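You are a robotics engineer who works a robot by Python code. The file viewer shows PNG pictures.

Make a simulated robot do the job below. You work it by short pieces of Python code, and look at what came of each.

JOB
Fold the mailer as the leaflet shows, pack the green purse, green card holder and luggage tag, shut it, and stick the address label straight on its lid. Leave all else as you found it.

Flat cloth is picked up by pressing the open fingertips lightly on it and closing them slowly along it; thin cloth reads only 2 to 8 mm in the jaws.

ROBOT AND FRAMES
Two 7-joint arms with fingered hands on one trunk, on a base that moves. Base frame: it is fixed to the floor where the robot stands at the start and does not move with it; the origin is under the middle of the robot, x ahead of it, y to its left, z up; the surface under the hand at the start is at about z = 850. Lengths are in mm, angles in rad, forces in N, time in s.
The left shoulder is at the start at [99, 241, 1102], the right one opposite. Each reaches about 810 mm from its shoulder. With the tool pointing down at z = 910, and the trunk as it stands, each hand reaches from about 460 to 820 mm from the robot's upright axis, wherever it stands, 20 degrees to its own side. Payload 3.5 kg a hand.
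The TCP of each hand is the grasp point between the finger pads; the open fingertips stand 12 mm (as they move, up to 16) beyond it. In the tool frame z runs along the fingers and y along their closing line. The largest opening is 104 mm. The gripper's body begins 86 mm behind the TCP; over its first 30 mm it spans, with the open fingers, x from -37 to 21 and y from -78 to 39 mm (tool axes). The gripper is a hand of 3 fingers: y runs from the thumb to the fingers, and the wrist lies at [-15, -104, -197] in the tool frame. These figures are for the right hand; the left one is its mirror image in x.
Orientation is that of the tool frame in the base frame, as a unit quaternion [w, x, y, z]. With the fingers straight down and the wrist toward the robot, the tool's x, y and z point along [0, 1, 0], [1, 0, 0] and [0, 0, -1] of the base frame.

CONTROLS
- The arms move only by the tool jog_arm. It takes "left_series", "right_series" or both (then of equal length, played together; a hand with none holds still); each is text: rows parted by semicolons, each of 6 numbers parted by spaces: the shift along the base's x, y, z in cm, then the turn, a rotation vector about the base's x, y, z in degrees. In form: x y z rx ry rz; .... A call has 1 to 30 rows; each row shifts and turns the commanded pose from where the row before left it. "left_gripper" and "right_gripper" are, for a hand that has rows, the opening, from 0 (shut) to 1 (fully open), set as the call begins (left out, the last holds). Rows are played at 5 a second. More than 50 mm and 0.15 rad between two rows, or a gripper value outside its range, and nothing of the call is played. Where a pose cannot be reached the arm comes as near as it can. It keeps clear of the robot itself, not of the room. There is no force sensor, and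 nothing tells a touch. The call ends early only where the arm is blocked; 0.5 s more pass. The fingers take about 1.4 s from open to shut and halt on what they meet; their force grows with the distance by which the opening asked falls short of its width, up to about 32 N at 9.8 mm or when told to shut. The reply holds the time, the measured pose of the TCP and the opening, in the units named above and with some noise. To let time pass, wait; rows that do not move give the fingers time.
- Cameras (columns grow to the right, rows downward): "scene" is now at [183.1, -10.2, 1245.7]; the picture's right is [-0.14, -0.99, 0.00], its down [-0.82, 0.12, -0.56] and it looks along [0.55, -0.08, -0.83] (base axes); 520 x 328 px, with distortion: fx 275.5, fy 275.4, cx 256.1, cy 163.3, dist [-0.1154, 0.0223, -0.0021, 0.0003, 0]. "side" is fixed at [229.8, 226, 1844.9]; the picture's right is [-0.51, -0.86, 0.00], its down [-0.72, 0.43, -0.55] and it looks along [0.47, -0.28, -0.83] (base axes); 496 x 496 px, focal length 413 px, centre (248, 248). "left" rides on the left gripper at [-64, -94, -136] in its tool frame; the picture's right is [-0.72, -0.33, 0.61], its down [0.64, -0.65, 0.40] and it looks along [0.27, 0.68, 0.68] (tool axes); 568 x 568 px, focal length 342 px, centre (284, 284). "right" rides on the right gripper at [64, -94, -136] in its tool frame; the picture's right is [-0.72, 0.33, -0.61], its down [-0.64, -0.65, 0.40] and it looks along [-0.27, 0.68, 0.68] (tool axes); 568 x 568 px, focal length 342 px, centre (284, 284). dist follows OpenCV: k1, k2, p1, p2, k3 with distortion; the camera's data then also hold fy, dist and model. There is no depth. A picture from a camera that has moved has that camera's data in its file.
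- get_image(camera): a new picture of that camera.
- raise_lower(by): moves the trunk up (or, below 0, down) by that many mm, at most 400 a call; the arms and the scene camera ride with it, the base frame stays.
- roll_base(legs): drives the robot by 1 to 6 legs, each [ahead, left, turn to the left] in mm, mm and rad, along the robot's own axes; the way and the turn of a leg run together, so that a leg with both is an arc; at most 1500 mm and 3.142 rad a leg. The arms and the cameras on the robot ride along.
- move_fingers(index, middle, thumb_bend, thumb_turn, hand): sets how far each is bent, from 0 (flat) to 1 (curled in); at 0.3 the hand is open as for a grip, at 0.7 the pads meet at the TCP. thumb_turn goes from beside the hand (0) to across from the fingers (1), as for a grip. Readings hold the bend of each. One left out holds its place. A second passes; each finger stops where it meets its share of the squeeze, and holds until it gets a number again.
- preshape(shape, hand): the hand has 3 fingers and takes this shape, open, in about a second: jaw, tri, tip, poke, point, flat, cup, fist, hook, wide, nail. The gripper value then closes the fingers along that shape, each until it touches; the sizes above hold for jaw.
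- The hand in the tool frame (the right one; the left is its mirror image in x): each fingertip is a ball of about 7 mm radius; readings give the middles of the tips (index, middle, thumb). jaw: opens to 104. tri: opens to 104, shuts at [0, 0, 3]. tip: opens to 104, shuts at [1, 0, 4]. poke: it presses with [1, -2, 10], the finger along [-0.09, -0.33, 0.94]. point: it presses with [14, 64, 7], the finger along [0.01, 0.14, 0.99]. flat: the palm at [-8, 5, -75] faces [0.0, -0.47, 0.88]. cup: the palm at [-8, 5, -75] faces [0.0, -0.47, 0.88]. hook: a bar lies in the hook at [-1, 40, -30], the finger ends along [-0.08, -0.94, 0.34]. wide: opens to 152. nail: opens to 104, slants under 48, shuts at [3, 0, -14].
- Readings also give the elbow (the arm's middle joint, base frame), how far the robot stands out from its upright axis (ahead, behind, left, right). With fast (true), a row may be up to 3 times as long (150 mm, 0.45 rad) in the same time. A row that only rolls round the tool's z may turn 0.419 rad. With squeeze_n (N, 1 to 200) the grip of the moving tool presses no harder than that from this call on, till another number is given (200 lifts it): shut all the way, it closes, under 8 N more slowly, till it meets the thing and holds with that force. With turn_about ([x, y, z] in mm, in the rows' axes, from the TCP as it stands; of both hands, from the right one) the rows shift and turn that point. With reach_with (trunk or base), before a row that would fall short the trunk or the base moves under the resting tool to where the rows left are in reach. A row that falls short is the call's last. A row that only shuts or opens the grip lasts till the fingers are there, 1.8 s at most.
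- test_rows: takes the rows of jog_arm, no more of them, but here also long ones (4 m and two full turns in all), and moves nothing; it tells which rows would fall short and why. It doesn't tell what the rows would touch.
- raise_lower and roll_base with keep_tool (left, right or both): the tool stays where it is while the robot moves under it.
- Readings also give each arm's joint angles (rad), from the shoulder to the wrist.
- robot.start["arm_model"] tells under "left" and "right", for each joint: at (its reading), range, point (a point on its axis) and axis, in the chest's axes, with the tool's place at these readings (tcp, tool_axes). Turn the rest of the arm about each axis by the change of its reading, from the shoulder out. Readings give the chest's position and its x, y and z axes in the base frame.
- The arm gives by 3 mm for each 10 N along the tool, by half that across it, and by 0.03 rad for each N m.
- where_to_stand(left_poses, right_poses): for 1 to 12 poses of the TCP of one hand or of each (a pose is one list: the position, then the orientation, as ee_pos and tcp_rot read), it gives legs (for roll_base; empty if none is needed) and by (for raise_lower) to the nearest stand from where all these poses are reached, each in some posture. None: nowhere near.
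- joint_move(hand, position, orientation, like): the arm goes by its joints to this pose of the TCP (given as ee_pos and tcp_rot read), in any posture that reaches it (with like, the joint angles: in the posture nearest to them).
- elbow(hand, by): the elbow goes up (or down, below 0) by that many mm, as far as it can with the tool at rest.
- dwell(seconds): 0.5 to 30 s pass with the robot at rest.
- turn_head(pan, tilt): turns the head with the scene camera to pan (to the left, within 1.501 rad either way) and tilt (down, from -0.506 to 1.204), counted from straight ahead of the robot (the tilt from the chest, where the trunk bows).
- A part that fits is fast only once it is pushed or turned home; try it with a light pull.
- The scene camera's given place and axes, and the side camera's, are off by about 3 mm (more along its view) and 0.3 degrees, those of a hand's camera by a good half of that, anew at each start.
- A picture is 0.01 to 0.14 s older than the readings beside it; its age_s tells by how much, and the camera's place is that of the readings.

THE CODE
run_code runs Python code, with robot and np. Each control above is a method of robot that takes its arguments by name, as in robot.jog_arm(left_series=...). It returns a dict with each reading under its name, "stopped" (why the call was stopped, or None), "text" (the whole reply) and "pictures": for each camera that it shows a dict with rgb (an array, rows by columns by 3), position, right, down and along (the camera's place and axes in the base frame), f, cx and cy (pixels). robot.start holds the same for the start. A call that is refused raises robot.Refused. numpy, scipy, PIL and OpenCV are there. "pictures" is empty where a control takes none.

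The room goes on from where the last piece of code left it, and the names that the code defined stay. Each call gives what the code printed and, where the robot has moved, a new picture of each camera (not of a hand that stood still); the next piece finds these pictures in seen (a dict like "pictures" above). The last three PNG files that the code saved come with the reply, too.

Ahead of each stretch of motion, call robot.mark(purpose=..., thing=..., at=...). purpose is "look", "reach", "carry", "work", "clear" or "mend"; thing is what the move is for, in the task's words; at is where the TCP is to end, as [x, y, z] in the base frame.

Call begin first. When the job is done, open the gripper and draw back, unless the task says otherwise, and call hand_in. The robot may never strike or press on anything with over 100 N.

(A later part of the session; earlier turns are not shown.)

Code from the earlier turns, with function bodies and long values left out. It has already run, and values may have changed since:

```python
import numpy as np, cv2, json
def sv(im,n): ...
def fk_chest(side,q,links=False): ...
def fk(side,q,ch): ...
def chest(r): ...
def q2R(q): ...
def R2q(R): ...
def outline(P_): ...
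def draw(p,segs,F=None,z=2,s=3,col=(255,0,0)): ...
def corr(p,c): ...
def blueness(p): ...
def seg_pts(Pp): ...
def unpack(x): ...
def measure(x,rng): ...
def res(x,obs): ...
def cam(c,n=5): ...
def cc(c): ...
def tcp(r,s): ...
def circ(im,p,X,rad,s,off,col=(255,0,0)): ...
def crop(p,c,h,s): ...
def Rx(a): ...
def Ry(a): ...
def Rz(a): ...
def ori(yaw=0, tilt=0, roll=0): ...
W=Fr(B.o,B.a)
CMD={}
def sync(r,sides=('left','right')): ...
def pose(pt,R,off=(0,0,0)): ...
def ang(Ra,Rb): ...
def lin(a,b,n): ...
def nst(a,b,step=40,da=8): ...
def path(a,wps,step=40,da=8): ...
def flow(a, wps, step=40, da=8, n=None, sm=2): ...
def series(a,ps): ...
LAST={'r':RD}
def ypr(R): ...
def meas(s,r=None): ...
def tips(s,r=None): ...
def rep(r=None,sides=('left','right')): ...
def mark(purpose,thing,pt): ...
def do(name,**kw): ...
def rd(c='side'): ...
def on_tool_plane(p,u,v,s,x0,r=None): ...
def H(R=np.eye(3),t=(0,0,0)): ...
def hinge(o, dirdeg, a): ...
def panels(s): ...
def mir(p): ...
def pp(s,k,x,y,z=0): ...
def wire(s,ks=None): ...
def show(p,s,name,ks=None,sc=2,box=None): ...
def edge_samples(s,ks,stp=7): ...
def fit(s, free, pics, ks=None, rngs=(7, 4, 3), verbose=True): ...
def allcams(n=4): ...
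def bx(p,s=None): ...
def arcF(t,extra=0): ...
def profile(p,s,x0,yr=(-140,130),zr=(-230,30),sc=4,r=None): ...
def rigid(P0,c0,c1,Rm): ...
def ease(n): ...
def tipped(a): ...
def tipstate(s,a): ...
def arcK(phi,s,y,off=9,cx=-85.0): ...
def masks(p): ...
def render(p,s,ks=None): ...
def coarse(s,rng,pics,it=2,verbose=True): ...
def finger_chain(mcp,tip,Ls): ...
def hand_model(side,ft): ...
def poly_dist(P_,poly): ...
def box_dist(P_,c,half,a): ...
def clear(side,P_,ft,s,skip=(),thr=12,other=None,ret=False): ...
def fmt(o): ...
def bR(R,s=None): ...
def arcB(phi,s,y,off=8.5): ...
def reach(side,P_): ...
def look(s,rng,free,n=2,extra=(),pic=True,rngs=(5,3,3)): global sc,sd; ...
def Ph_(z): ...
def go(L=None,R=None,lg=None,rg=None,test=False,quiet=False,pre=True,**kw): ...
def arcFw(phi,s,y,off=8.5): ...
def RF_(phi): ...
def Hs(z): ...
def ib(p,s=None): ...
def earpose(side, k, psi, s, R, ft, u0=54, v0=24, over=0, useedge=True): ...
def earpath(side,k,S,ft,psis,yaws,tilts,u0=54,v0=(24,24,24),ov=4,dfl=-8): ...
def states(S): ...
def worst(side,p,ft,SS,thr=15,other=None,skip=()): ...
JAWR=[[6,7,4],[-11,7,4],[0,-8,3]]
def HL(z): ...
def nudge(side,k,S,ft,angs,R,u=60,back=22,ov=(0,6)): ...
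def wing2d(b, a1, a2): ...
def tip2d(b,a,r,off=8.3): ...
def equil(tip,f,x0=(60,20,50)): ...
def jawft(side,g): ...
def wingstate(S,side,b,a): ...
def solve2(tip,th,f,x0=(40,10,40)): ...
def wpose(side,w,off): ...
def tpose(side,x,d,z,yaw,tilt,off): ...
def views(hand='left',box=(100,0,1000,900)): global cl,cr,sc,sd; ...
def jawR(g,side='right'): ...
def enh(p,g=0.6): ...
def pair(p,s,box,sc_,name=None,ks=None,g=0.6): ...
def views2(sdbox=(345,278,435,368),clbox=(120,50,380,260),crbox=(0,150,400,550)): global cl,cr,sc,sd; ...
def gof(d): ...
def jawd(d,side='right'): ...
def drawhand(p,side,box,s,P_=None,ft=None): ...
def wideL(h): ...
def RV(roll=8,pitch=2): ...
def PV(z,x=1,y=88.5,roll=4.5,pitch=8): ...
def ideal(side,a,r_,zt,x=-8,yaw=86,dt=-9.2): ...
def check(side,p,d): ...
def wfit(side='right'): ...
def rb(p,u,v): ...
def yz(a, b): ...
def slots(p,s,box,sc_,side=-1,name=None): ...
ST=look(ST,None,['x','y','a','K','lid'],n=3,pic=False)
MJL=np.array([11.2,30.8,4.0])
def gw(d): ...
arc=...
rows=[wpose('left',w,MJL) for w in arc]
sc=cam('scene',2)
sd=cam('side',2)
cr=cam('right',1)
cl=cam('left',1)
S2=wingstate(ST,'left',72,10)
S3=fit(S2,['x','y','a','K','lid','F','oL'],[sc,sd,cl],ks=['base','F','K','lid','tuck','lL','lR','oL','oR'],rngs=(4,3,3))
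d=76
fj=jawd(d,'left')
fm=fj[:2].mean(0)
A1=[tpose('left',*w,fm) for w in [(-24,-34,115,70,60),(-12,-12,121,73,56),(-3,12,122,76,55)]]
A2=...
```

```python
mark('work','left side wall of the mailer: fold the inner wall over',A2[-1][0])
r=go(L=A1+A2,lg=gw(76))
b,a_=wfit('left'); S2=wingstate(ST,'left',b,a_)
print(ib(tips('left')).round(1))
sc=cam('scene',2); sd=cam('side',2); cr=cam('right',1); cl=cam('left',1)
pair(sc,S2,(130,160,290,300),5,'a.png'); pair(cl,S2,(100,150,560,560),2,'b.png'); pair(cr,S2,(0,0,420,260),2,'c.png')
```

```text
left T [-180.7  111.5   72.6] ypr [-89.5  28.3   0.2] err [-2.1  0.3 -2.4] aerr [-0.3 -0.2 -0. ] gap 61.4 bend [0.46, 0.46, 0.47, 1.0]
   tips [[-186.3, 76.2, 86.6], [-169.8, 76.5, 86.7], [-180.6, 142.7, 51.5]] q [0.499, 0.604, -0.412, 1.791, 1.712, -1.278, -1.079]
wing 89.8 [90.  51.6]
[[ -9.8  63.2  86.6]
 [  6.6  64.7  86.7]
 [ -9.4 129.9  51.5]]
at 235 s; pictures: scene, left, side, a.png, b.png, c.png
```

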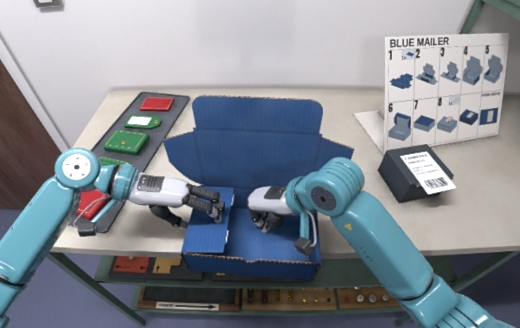

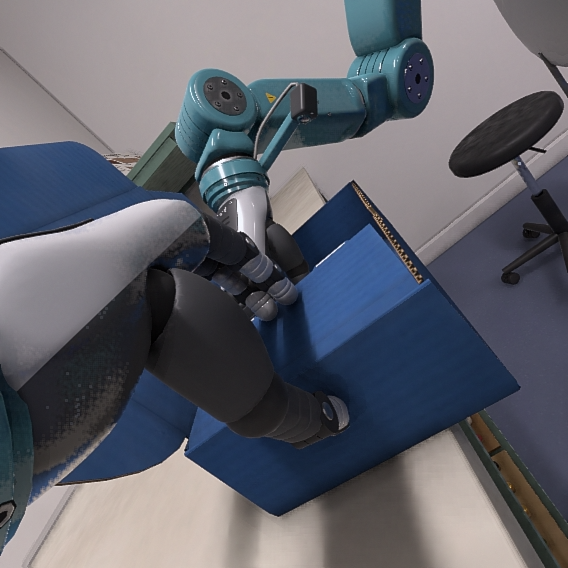

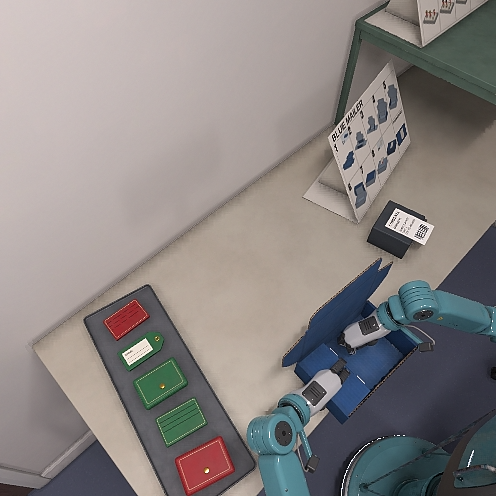

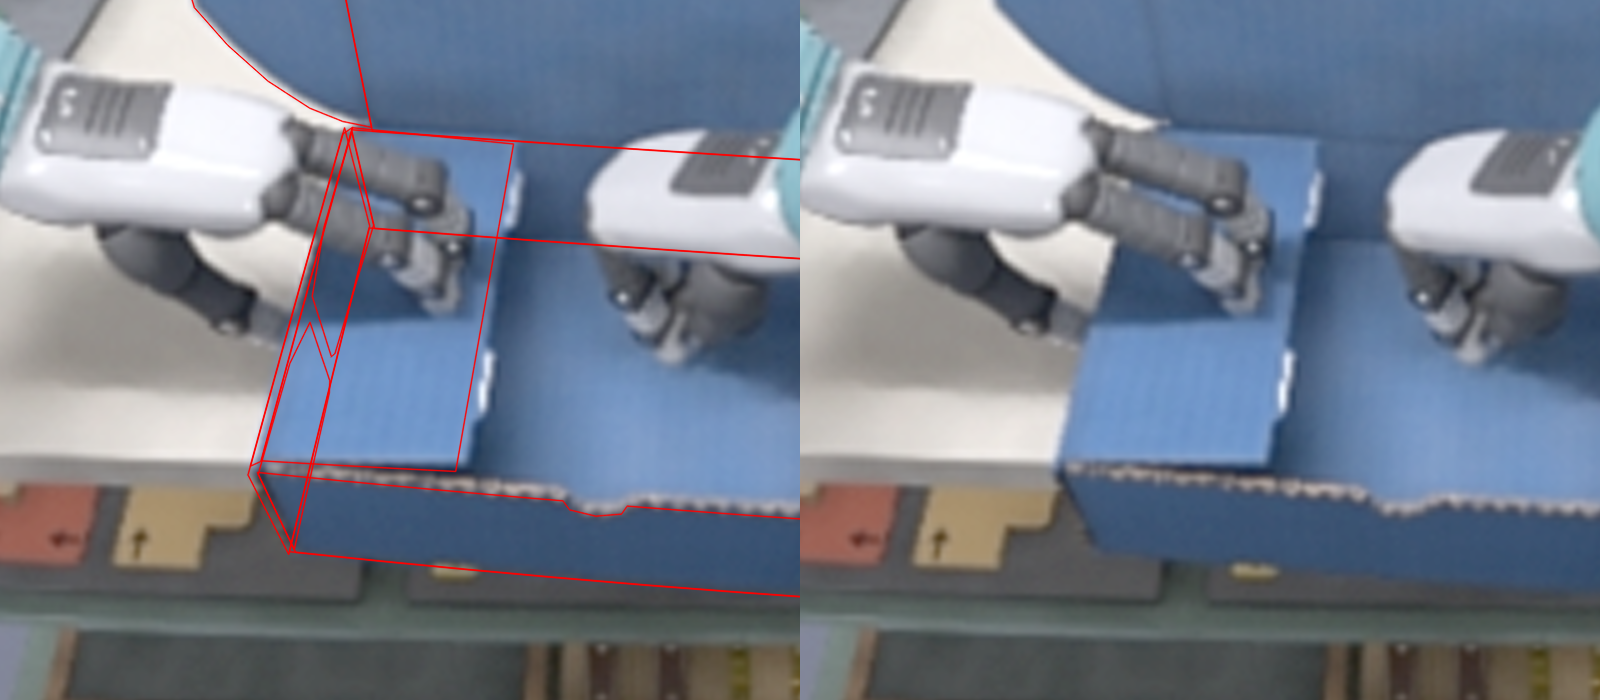

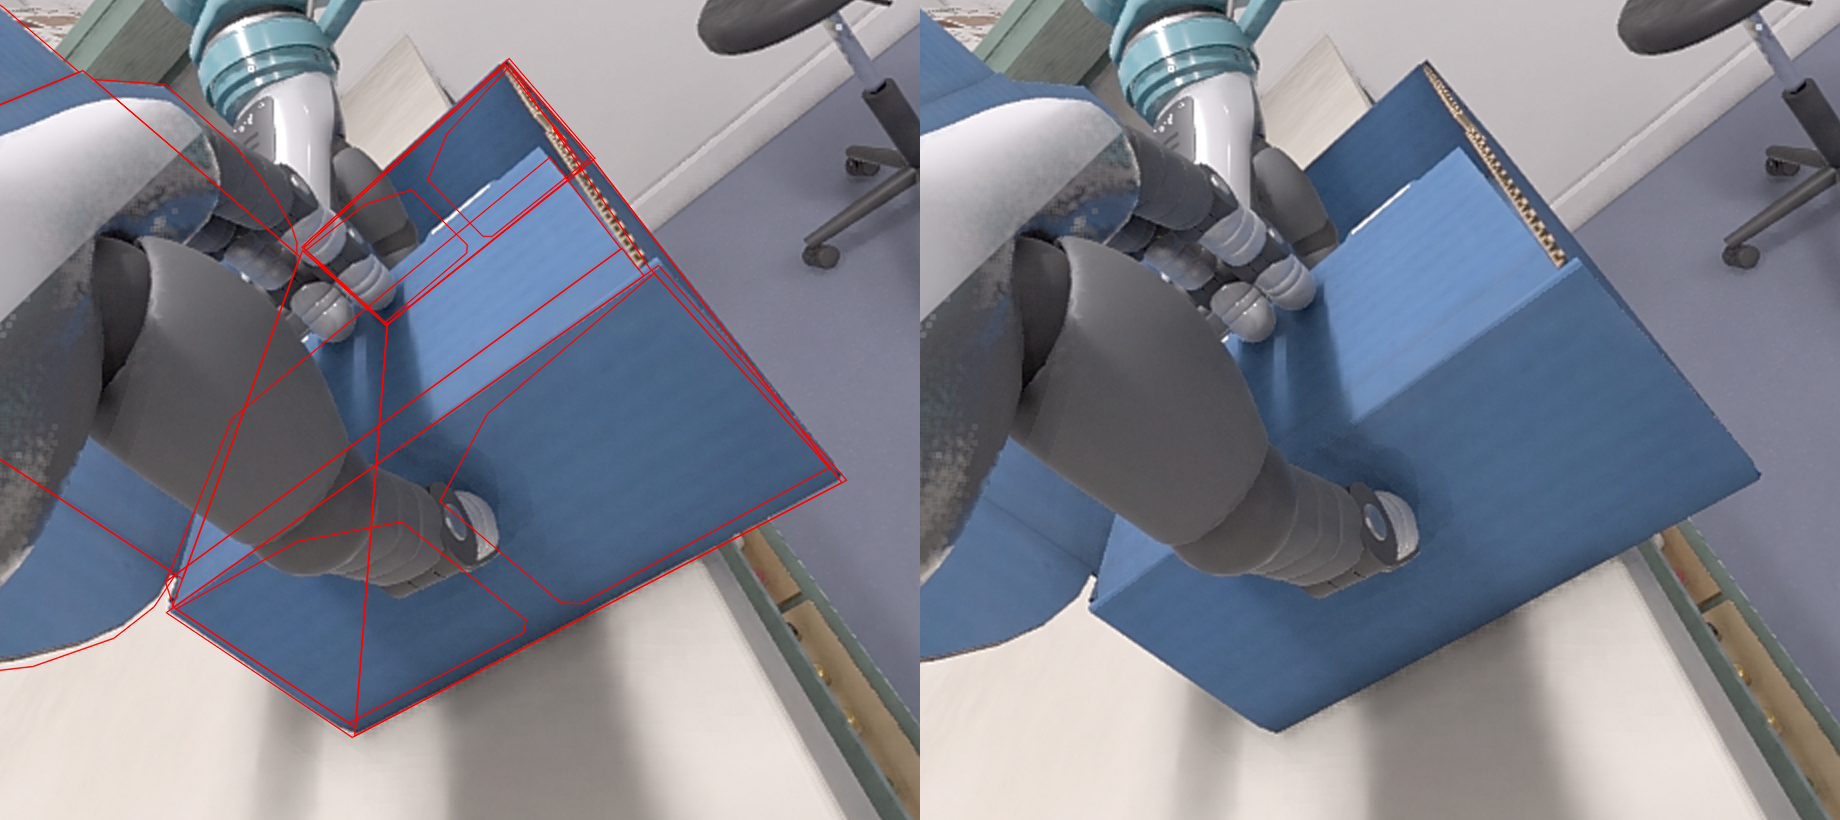

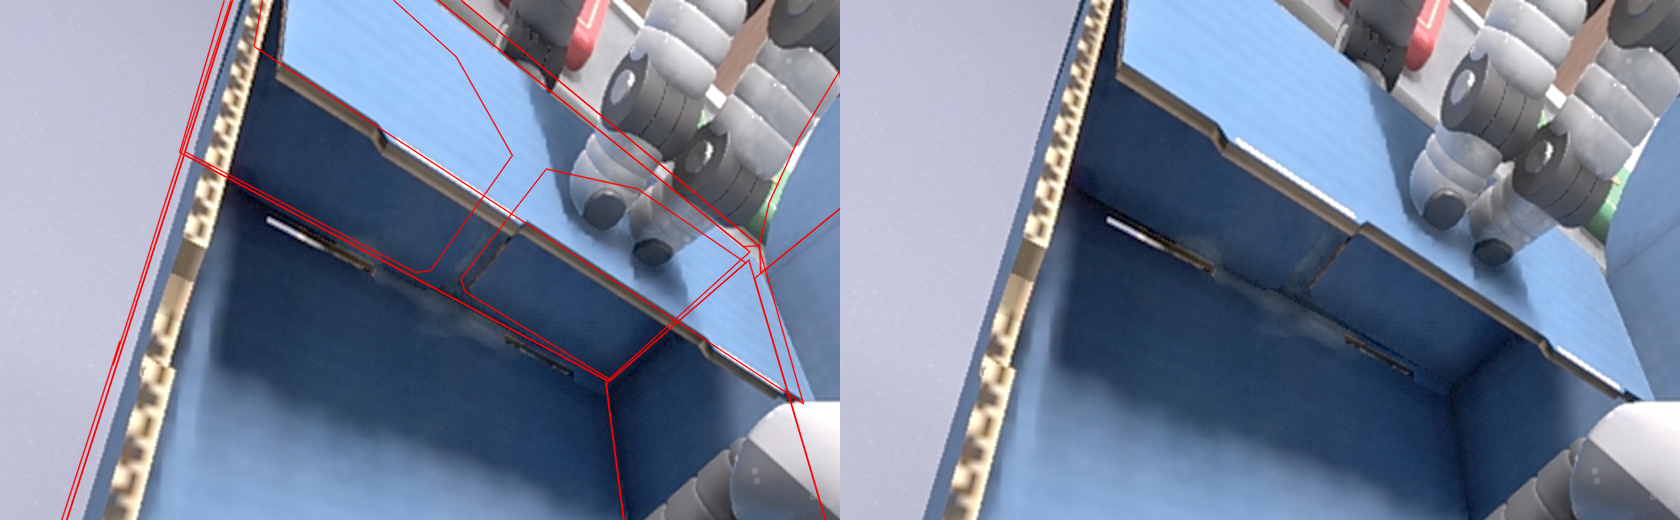

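```python
CMD['left']=meas('left')
B1=[ideal('left',a_,r_,zt,dt=dt)[0] for a_,r_,zt,dt in [(100,47,53,-9.5),(112,46,52,-9),(124,45,51,-8),(134,44,50,-7)]]
for p in B1: check('left',p,66)
mark('work','left inner wall of the mailer: roll it in',B1[-1][0])
r=go(L=B1,lg=gw(66))
b,a_=wfit('left'); S2=wingstate(ST,'left',b,a_)
print(ib(tips('left')).round(1))
sc=cam('scene',2); sd=cam('side',2); cr=cam('right',1); cl=cam('left',1)
pair(sc,S2,(130,160,290,300),5,'a.png'); pair(cl,S2,(100,150,560,560),2,'b.png'); pair(cr,S2,(0,0,420,260),2,'c.png')
```

```text
tips [53. 77.] [-9. 53.] b,a,r 90 [101.  47.] sL/thtip:11.9
  tips [54. 67.] [-11.  52.] b,a,r 88 [112.  51.] sL/thtip:11.0
  tips [53. 58.] [-13.  50.] b,a,r 85 [122.  56.] sL/thtip:9.2 oL/thumb:9.9 sL/thumb:9.9
  tips [52. 51.] [-15.  50.] b,a,r 83 [130.  59.] sL/thtip:6.7 oL/thumb:6.8 sL/thumb:6.8
left T [-177.4  116.1   54.7] ypr [-90.2   1.   -0. ] err [2.  1.1 0.6] aerr [0.5 0.  0.3] gap 40.2 bend [0.56, 0.54, 0.55, 1.0]
   tips [[-184.1, 90.0, 50.9], [-166.6, 87.6, 52.1], [-178.1, 140.8, 52.8]] q [0.745, 0.59, -0.679, 1.871, 1.339, -1.45, -0.724]
wing 90 [134.4  44.3]
[[ -8.7  77.1  50.9]
 [  9.   76.   52.1]
 [ -6.7 128.2  52.8]]
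at 237 s; pictures: scene, left, side, a.png, b.png, c.png
```

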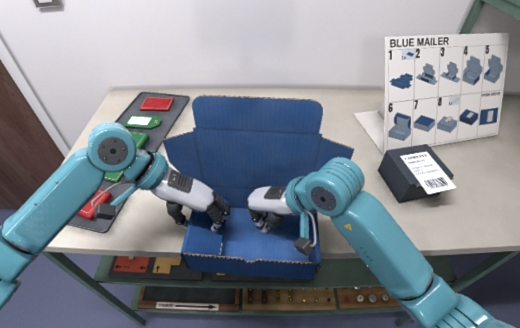

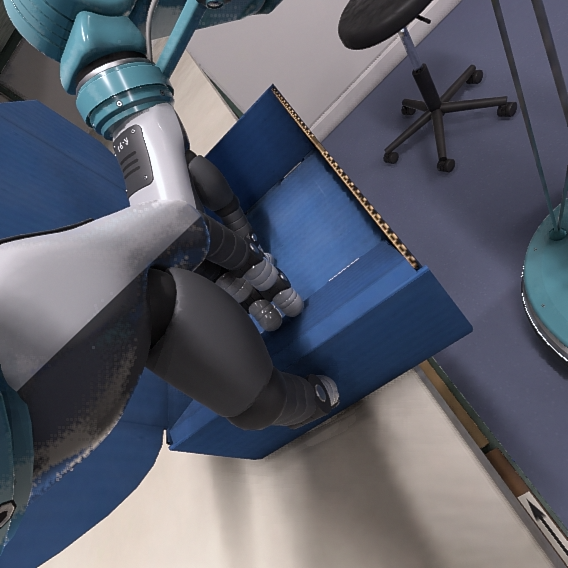

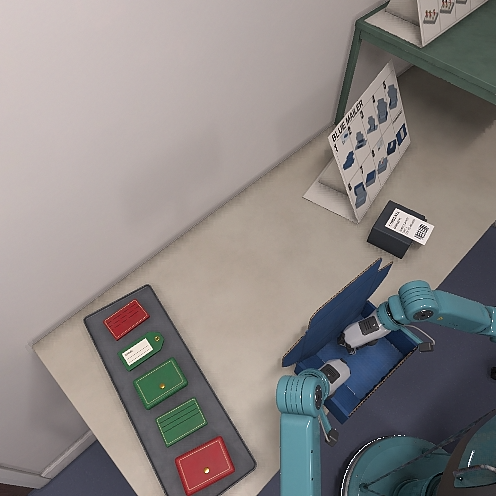

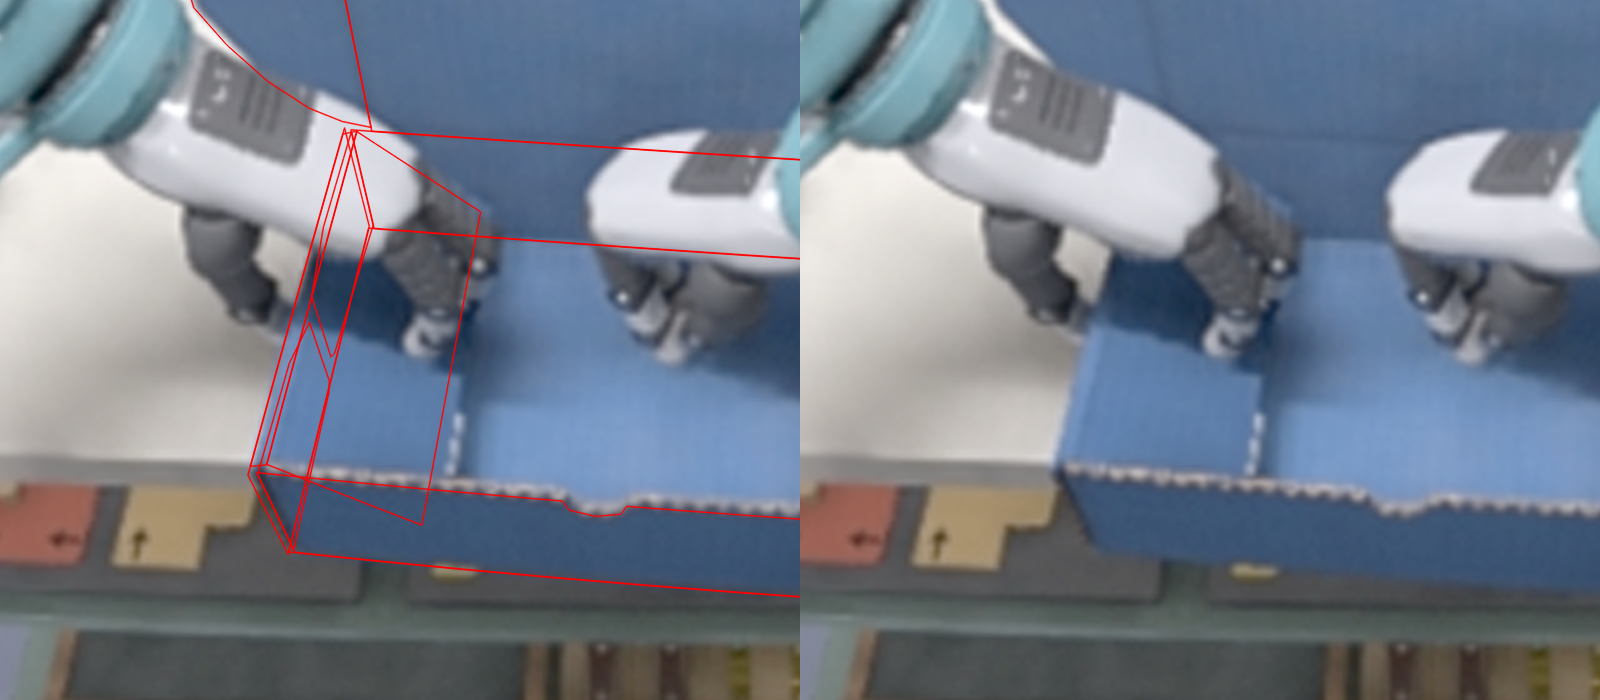

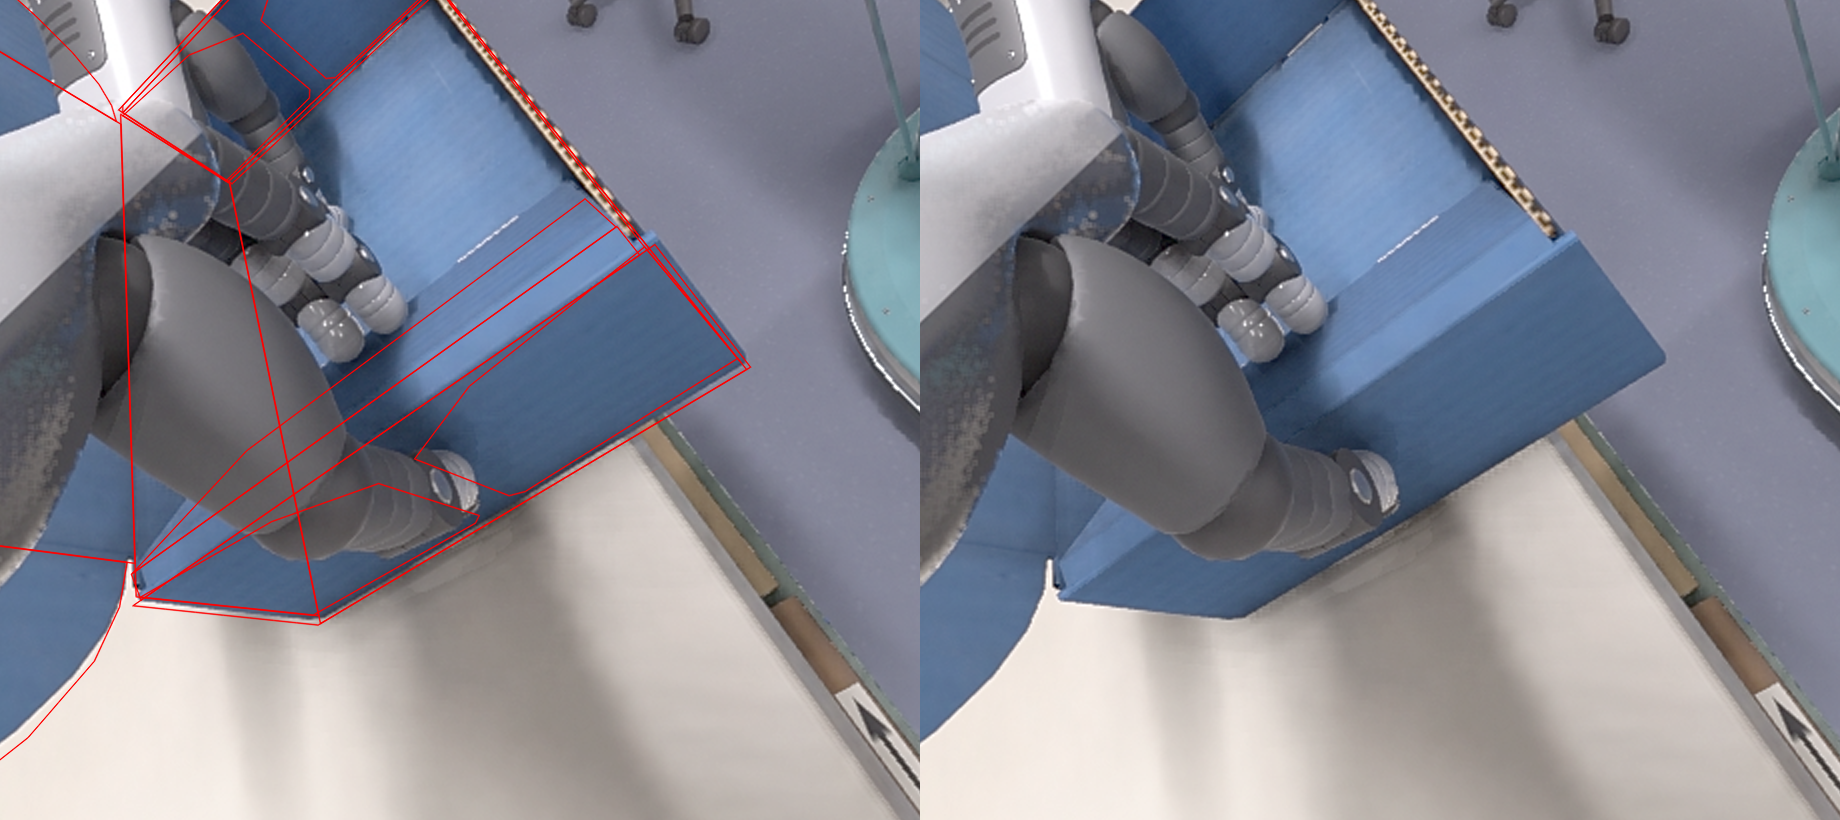

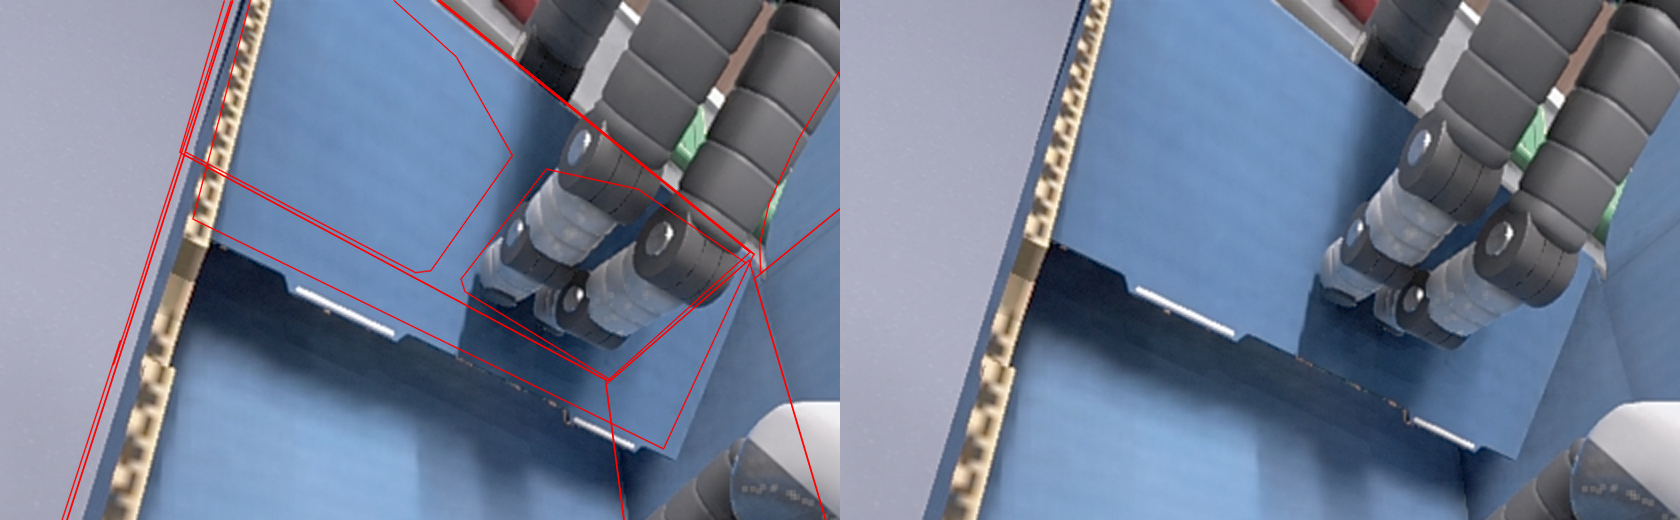

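```python
B2=[ideal('left',a_,r_,zt,dt=dt)[0] for a_,r_,zt,dt in [(146,43,48,-8.5),(155,42,46,-7.5),(163,40,44,-6.5)]]
for p in B2: check('left',p,45); print(ib(p[0]).round(1))
mark('work','left inner wall of the mailer: roll it in',B2[-1][0])
r=go(L=B2,lg=gw(48))
b,a_=wfit('left'); S2=wingstate(ST,'left',b,a_)
print(ib(tips('left')).round(1))
sc=cam('scene',2); sd=cam('side',2); cr=cam('right',1); cl=cam('left',1)
pair(sc,S2,(130,160,290,300),5,'a.png'); pair(cl,S2,(100,150,560,560),2,'b.png'); pair(cr,S2,(0,0,420,260),2,'c.png')
```

```text
tips [37. 44.] [-8. 48.] b,a,r 90 [147.  43.] oL/thumb:8.6 sL/thumb:8.6 sL/thtip:9.7
[ -6.  105.8  49.5]
  tips [35. 39.] [-10.  46.] b,a,r 88 [152.  46.] oL/thumb:6.8 sL/thumb:6.8 sL/thtip:9.2
[ -6.3 107.9  46.4]
  tips [32. 37.] [-12.  45.] b,a,r 86 [155.  49.] oL/thumb:4.7 sL/thumb:4.7 sL/thtip:7.7 iL/thumb:10.9
[ -6.5 110.1  44.5]
left T [-179.5  120.5   45.9] ypr [-90.3  -9.6   0.1] err [-0.2 -2.2  1.4] aerr [-0.  -0.1  0.2] gap 34.3 bend [0.58, 0.56, 0.58, 1.0]
   tips [[-185.1, 99.1, 37.7], [-169.3, 94.9, 37.9], [-179.2, 142.9, 48.3]] q [0.826, 0.552, -0.787, 1.871, 1.21, -1.555, -0.623]
wing 89.4 [152.9  46.4]
[[-10.4  86.   37.7]
 [  5.7  83.1  37.9]
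 [ -7.9 130.2  48.3]]
at 238 s; pictures: scene, left, side, a.png, b.png, c.png
```

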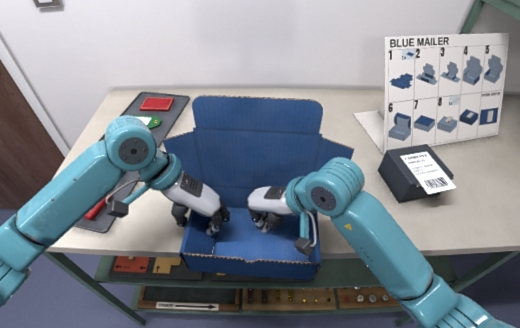

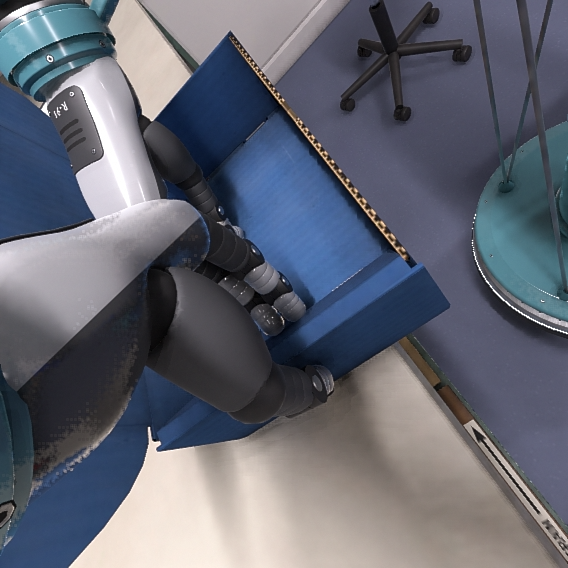

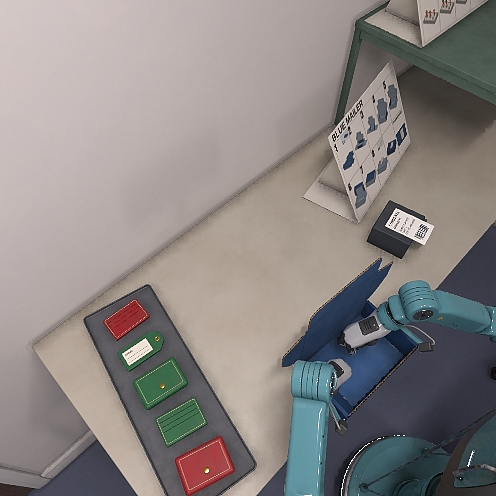

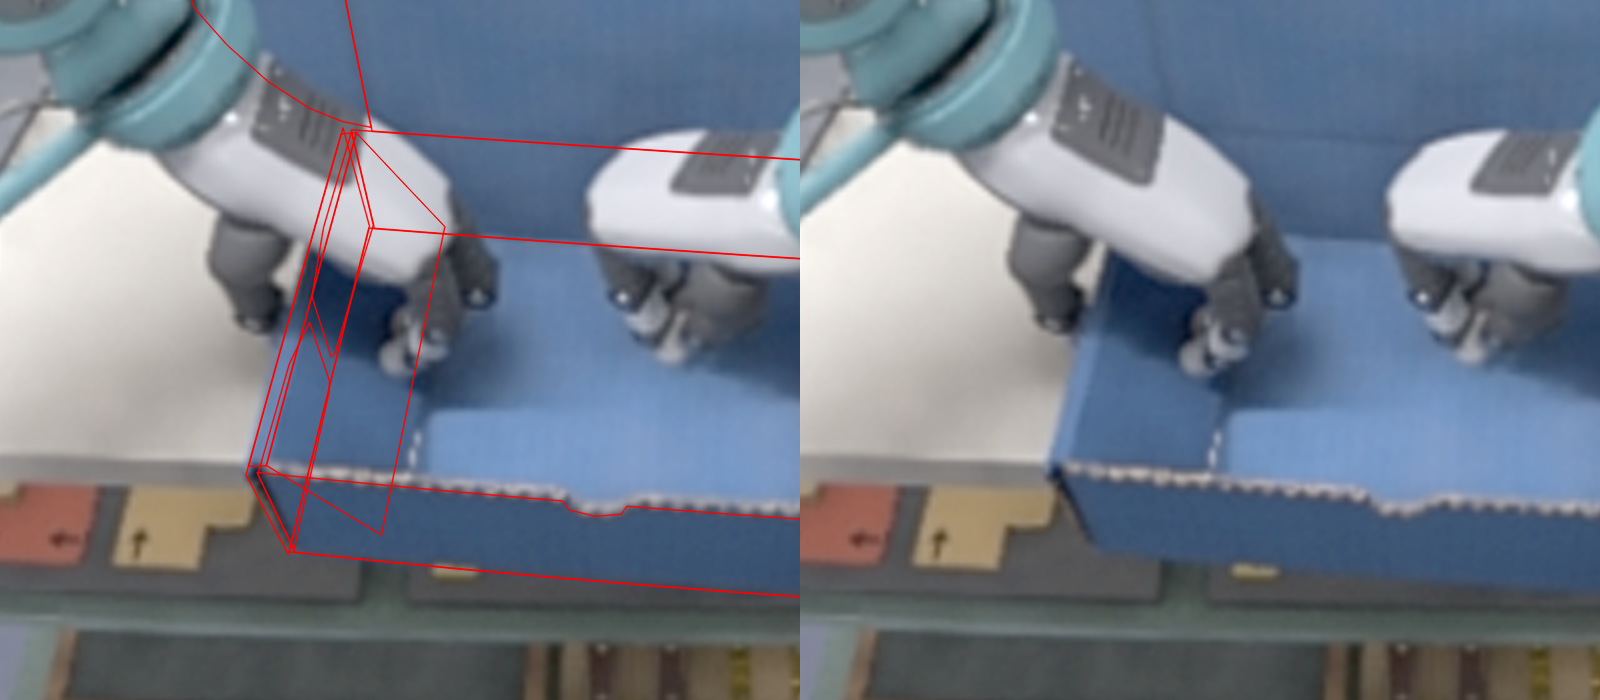

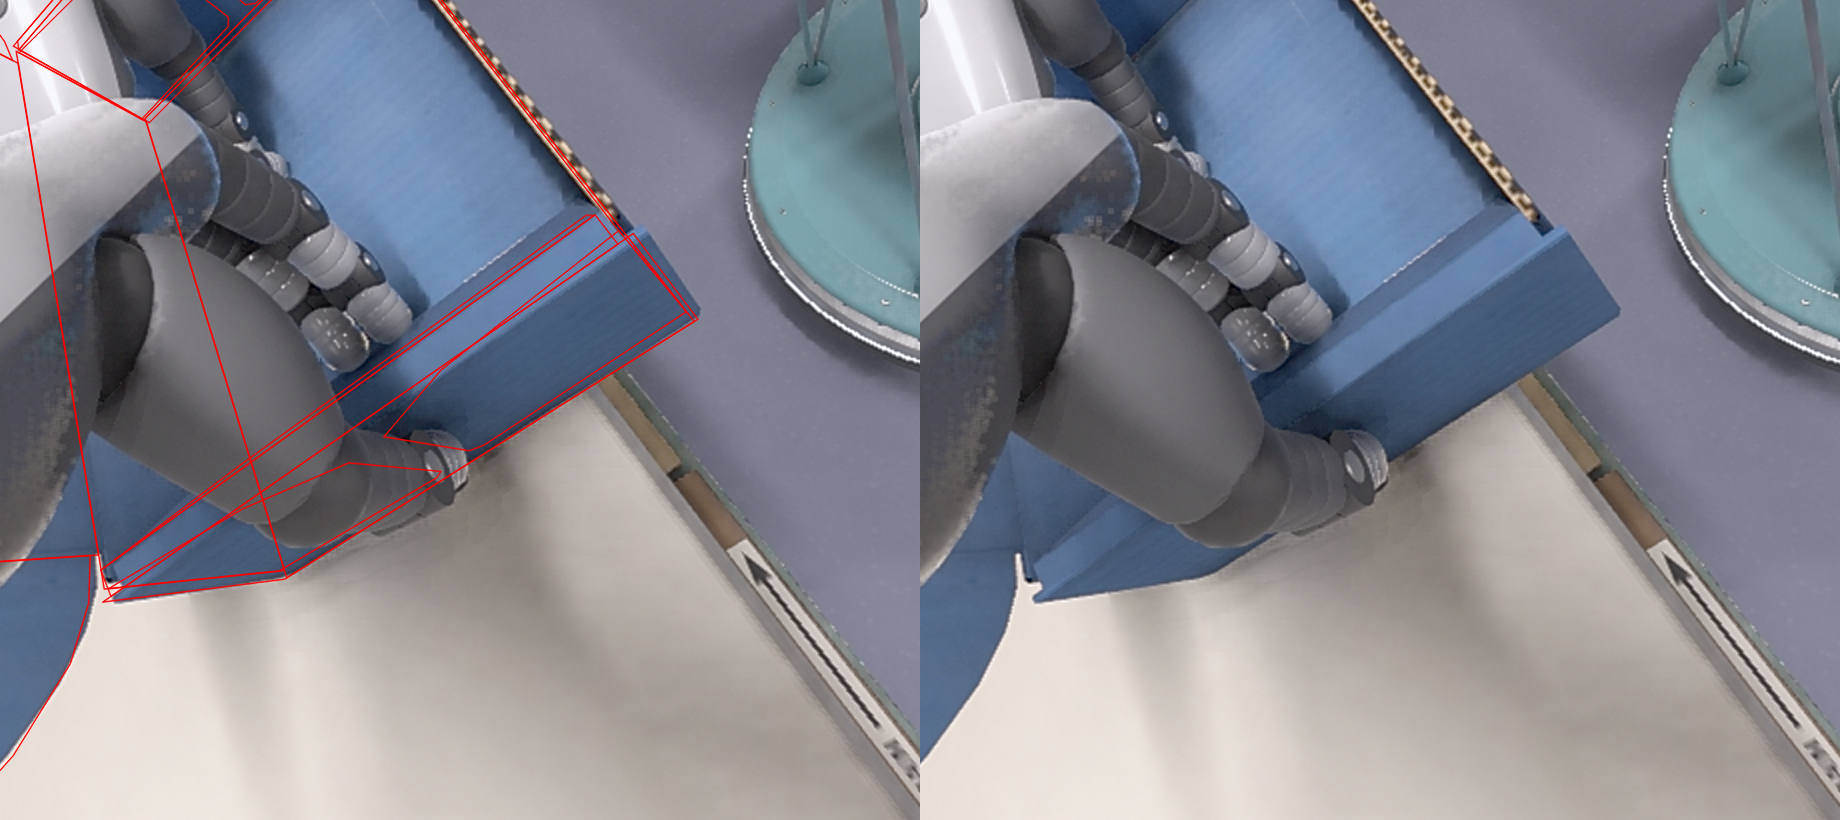

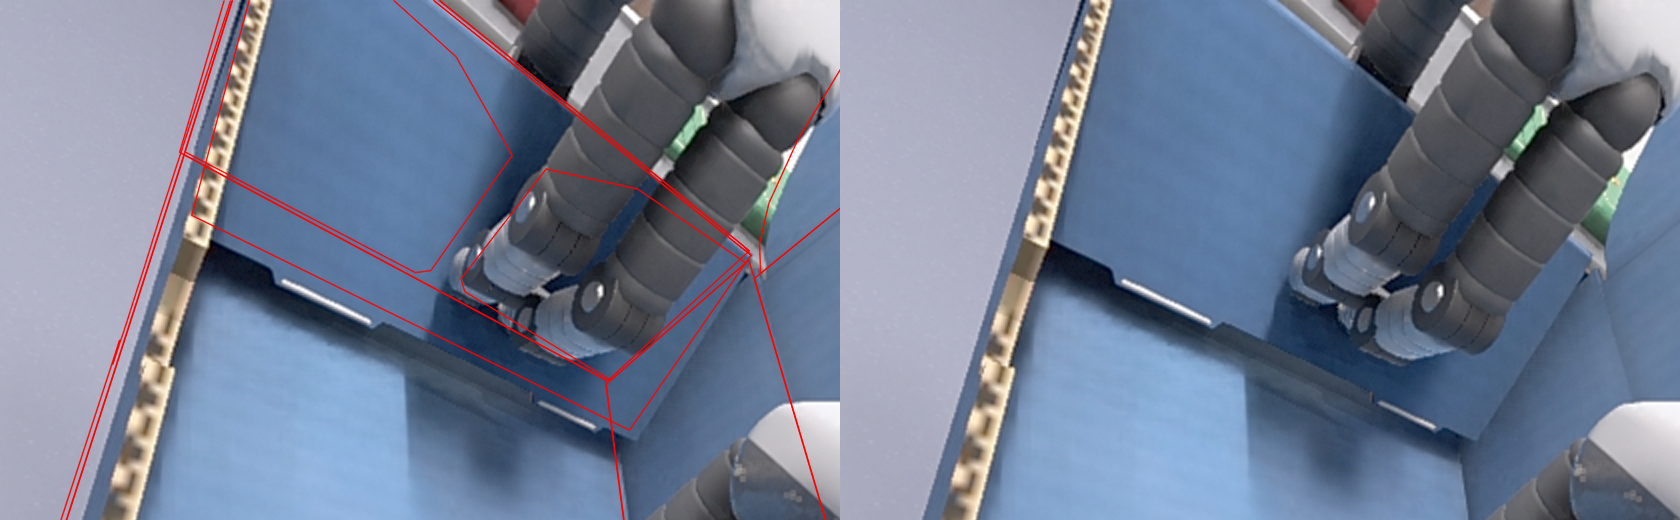

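```python
def PW(y,z,t,x=-6,yaw=88): return pose(bx([x,y,z]),bR(ori(-yaw,t)))
B3=[PW(112,42,-8,yaw=87),PW(115,40,-5),PW(117,39,-1),PW(117.5,39,3),PW(117.5,39,3)]
for p in B3[::2]: print(fmt(clear('left',p,jawd(26,'left'),wingstate(ST,'left',90,176),thr=10,other=(meas('right'),JAWR))))
mark('work','left inner wall of the mailer: press it out against the ears',B3[-1][0])
r=go(L=B3,lg=0,squeeze_n=200)
b,a_=wfit('left'); S2=wingstate(ST,'left',b,a_)
print(ib(tips('left')).round(1))
sc=cam('scene',2); sd=cam('side',2); cr=cam('right',2); cl=cam('left',1)
pair(sc,S2,(130,160,290,300),5,'a.png'); pair(cl,S2,(100,150,560,560),2,'b.png'); slots(cr,ST,(90,70,330,240),4,1,'c.png')
```

```text
oL/thtip:-3.8 FL/thtip:-2.5 iL/midtip:2.8 iL/idxtip:3.6 KL/thtip:5.1 iL/thtip:5.5 oL/thumb:5.9 sL/thumb:5.9 FL/thumb:7.9
iL/midtip:-1.5 iL/idxtip:-1.0 oL/thtip:0.9 FL/thtip:2.2 KL/thtip:7.1 FL/idxtip:7.4 iL/index:7.7 KL/midtip:8.2 oL/midtip:8.2 oL/idxtip:8.7
iL/midtip:-1.6 iL/idxtip:-1.2 oL/thtip:1.2 FL/thtip:2.5 iL/index:6.7 FL/idxtip:7.1 KL/thtip:7.2 KL/midtip:8.0 oL/midtip:8.0 oL/idxtip:8.5 FL/midtip:9.9
left T [-177.6  130.7   39.3] ypr [-92.3   2.6  -0. ] err [0.7 0.6 0.3] aerr [0.4 0.  0.2] gap 20.0 bend [0.68, 0.66, 0.64, 1.0]
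   tips [[-184.4, 118.6, 37.3], [-167.2, 116.2, 38.7], [-178.6, 140.3, 38.4]] q [0.707, 0.625, -0.663, 1.827, 1.391, -1.421, -0.841]
wing 90 [179.8  36. ]
[[-11.2 105.5  37.3]
 [  6.1 104.5  38.7]
 [ -7.2 127.7  38.4]]
at 239 s; pictures: scene, left, side, a.png, b.png, c.png
```

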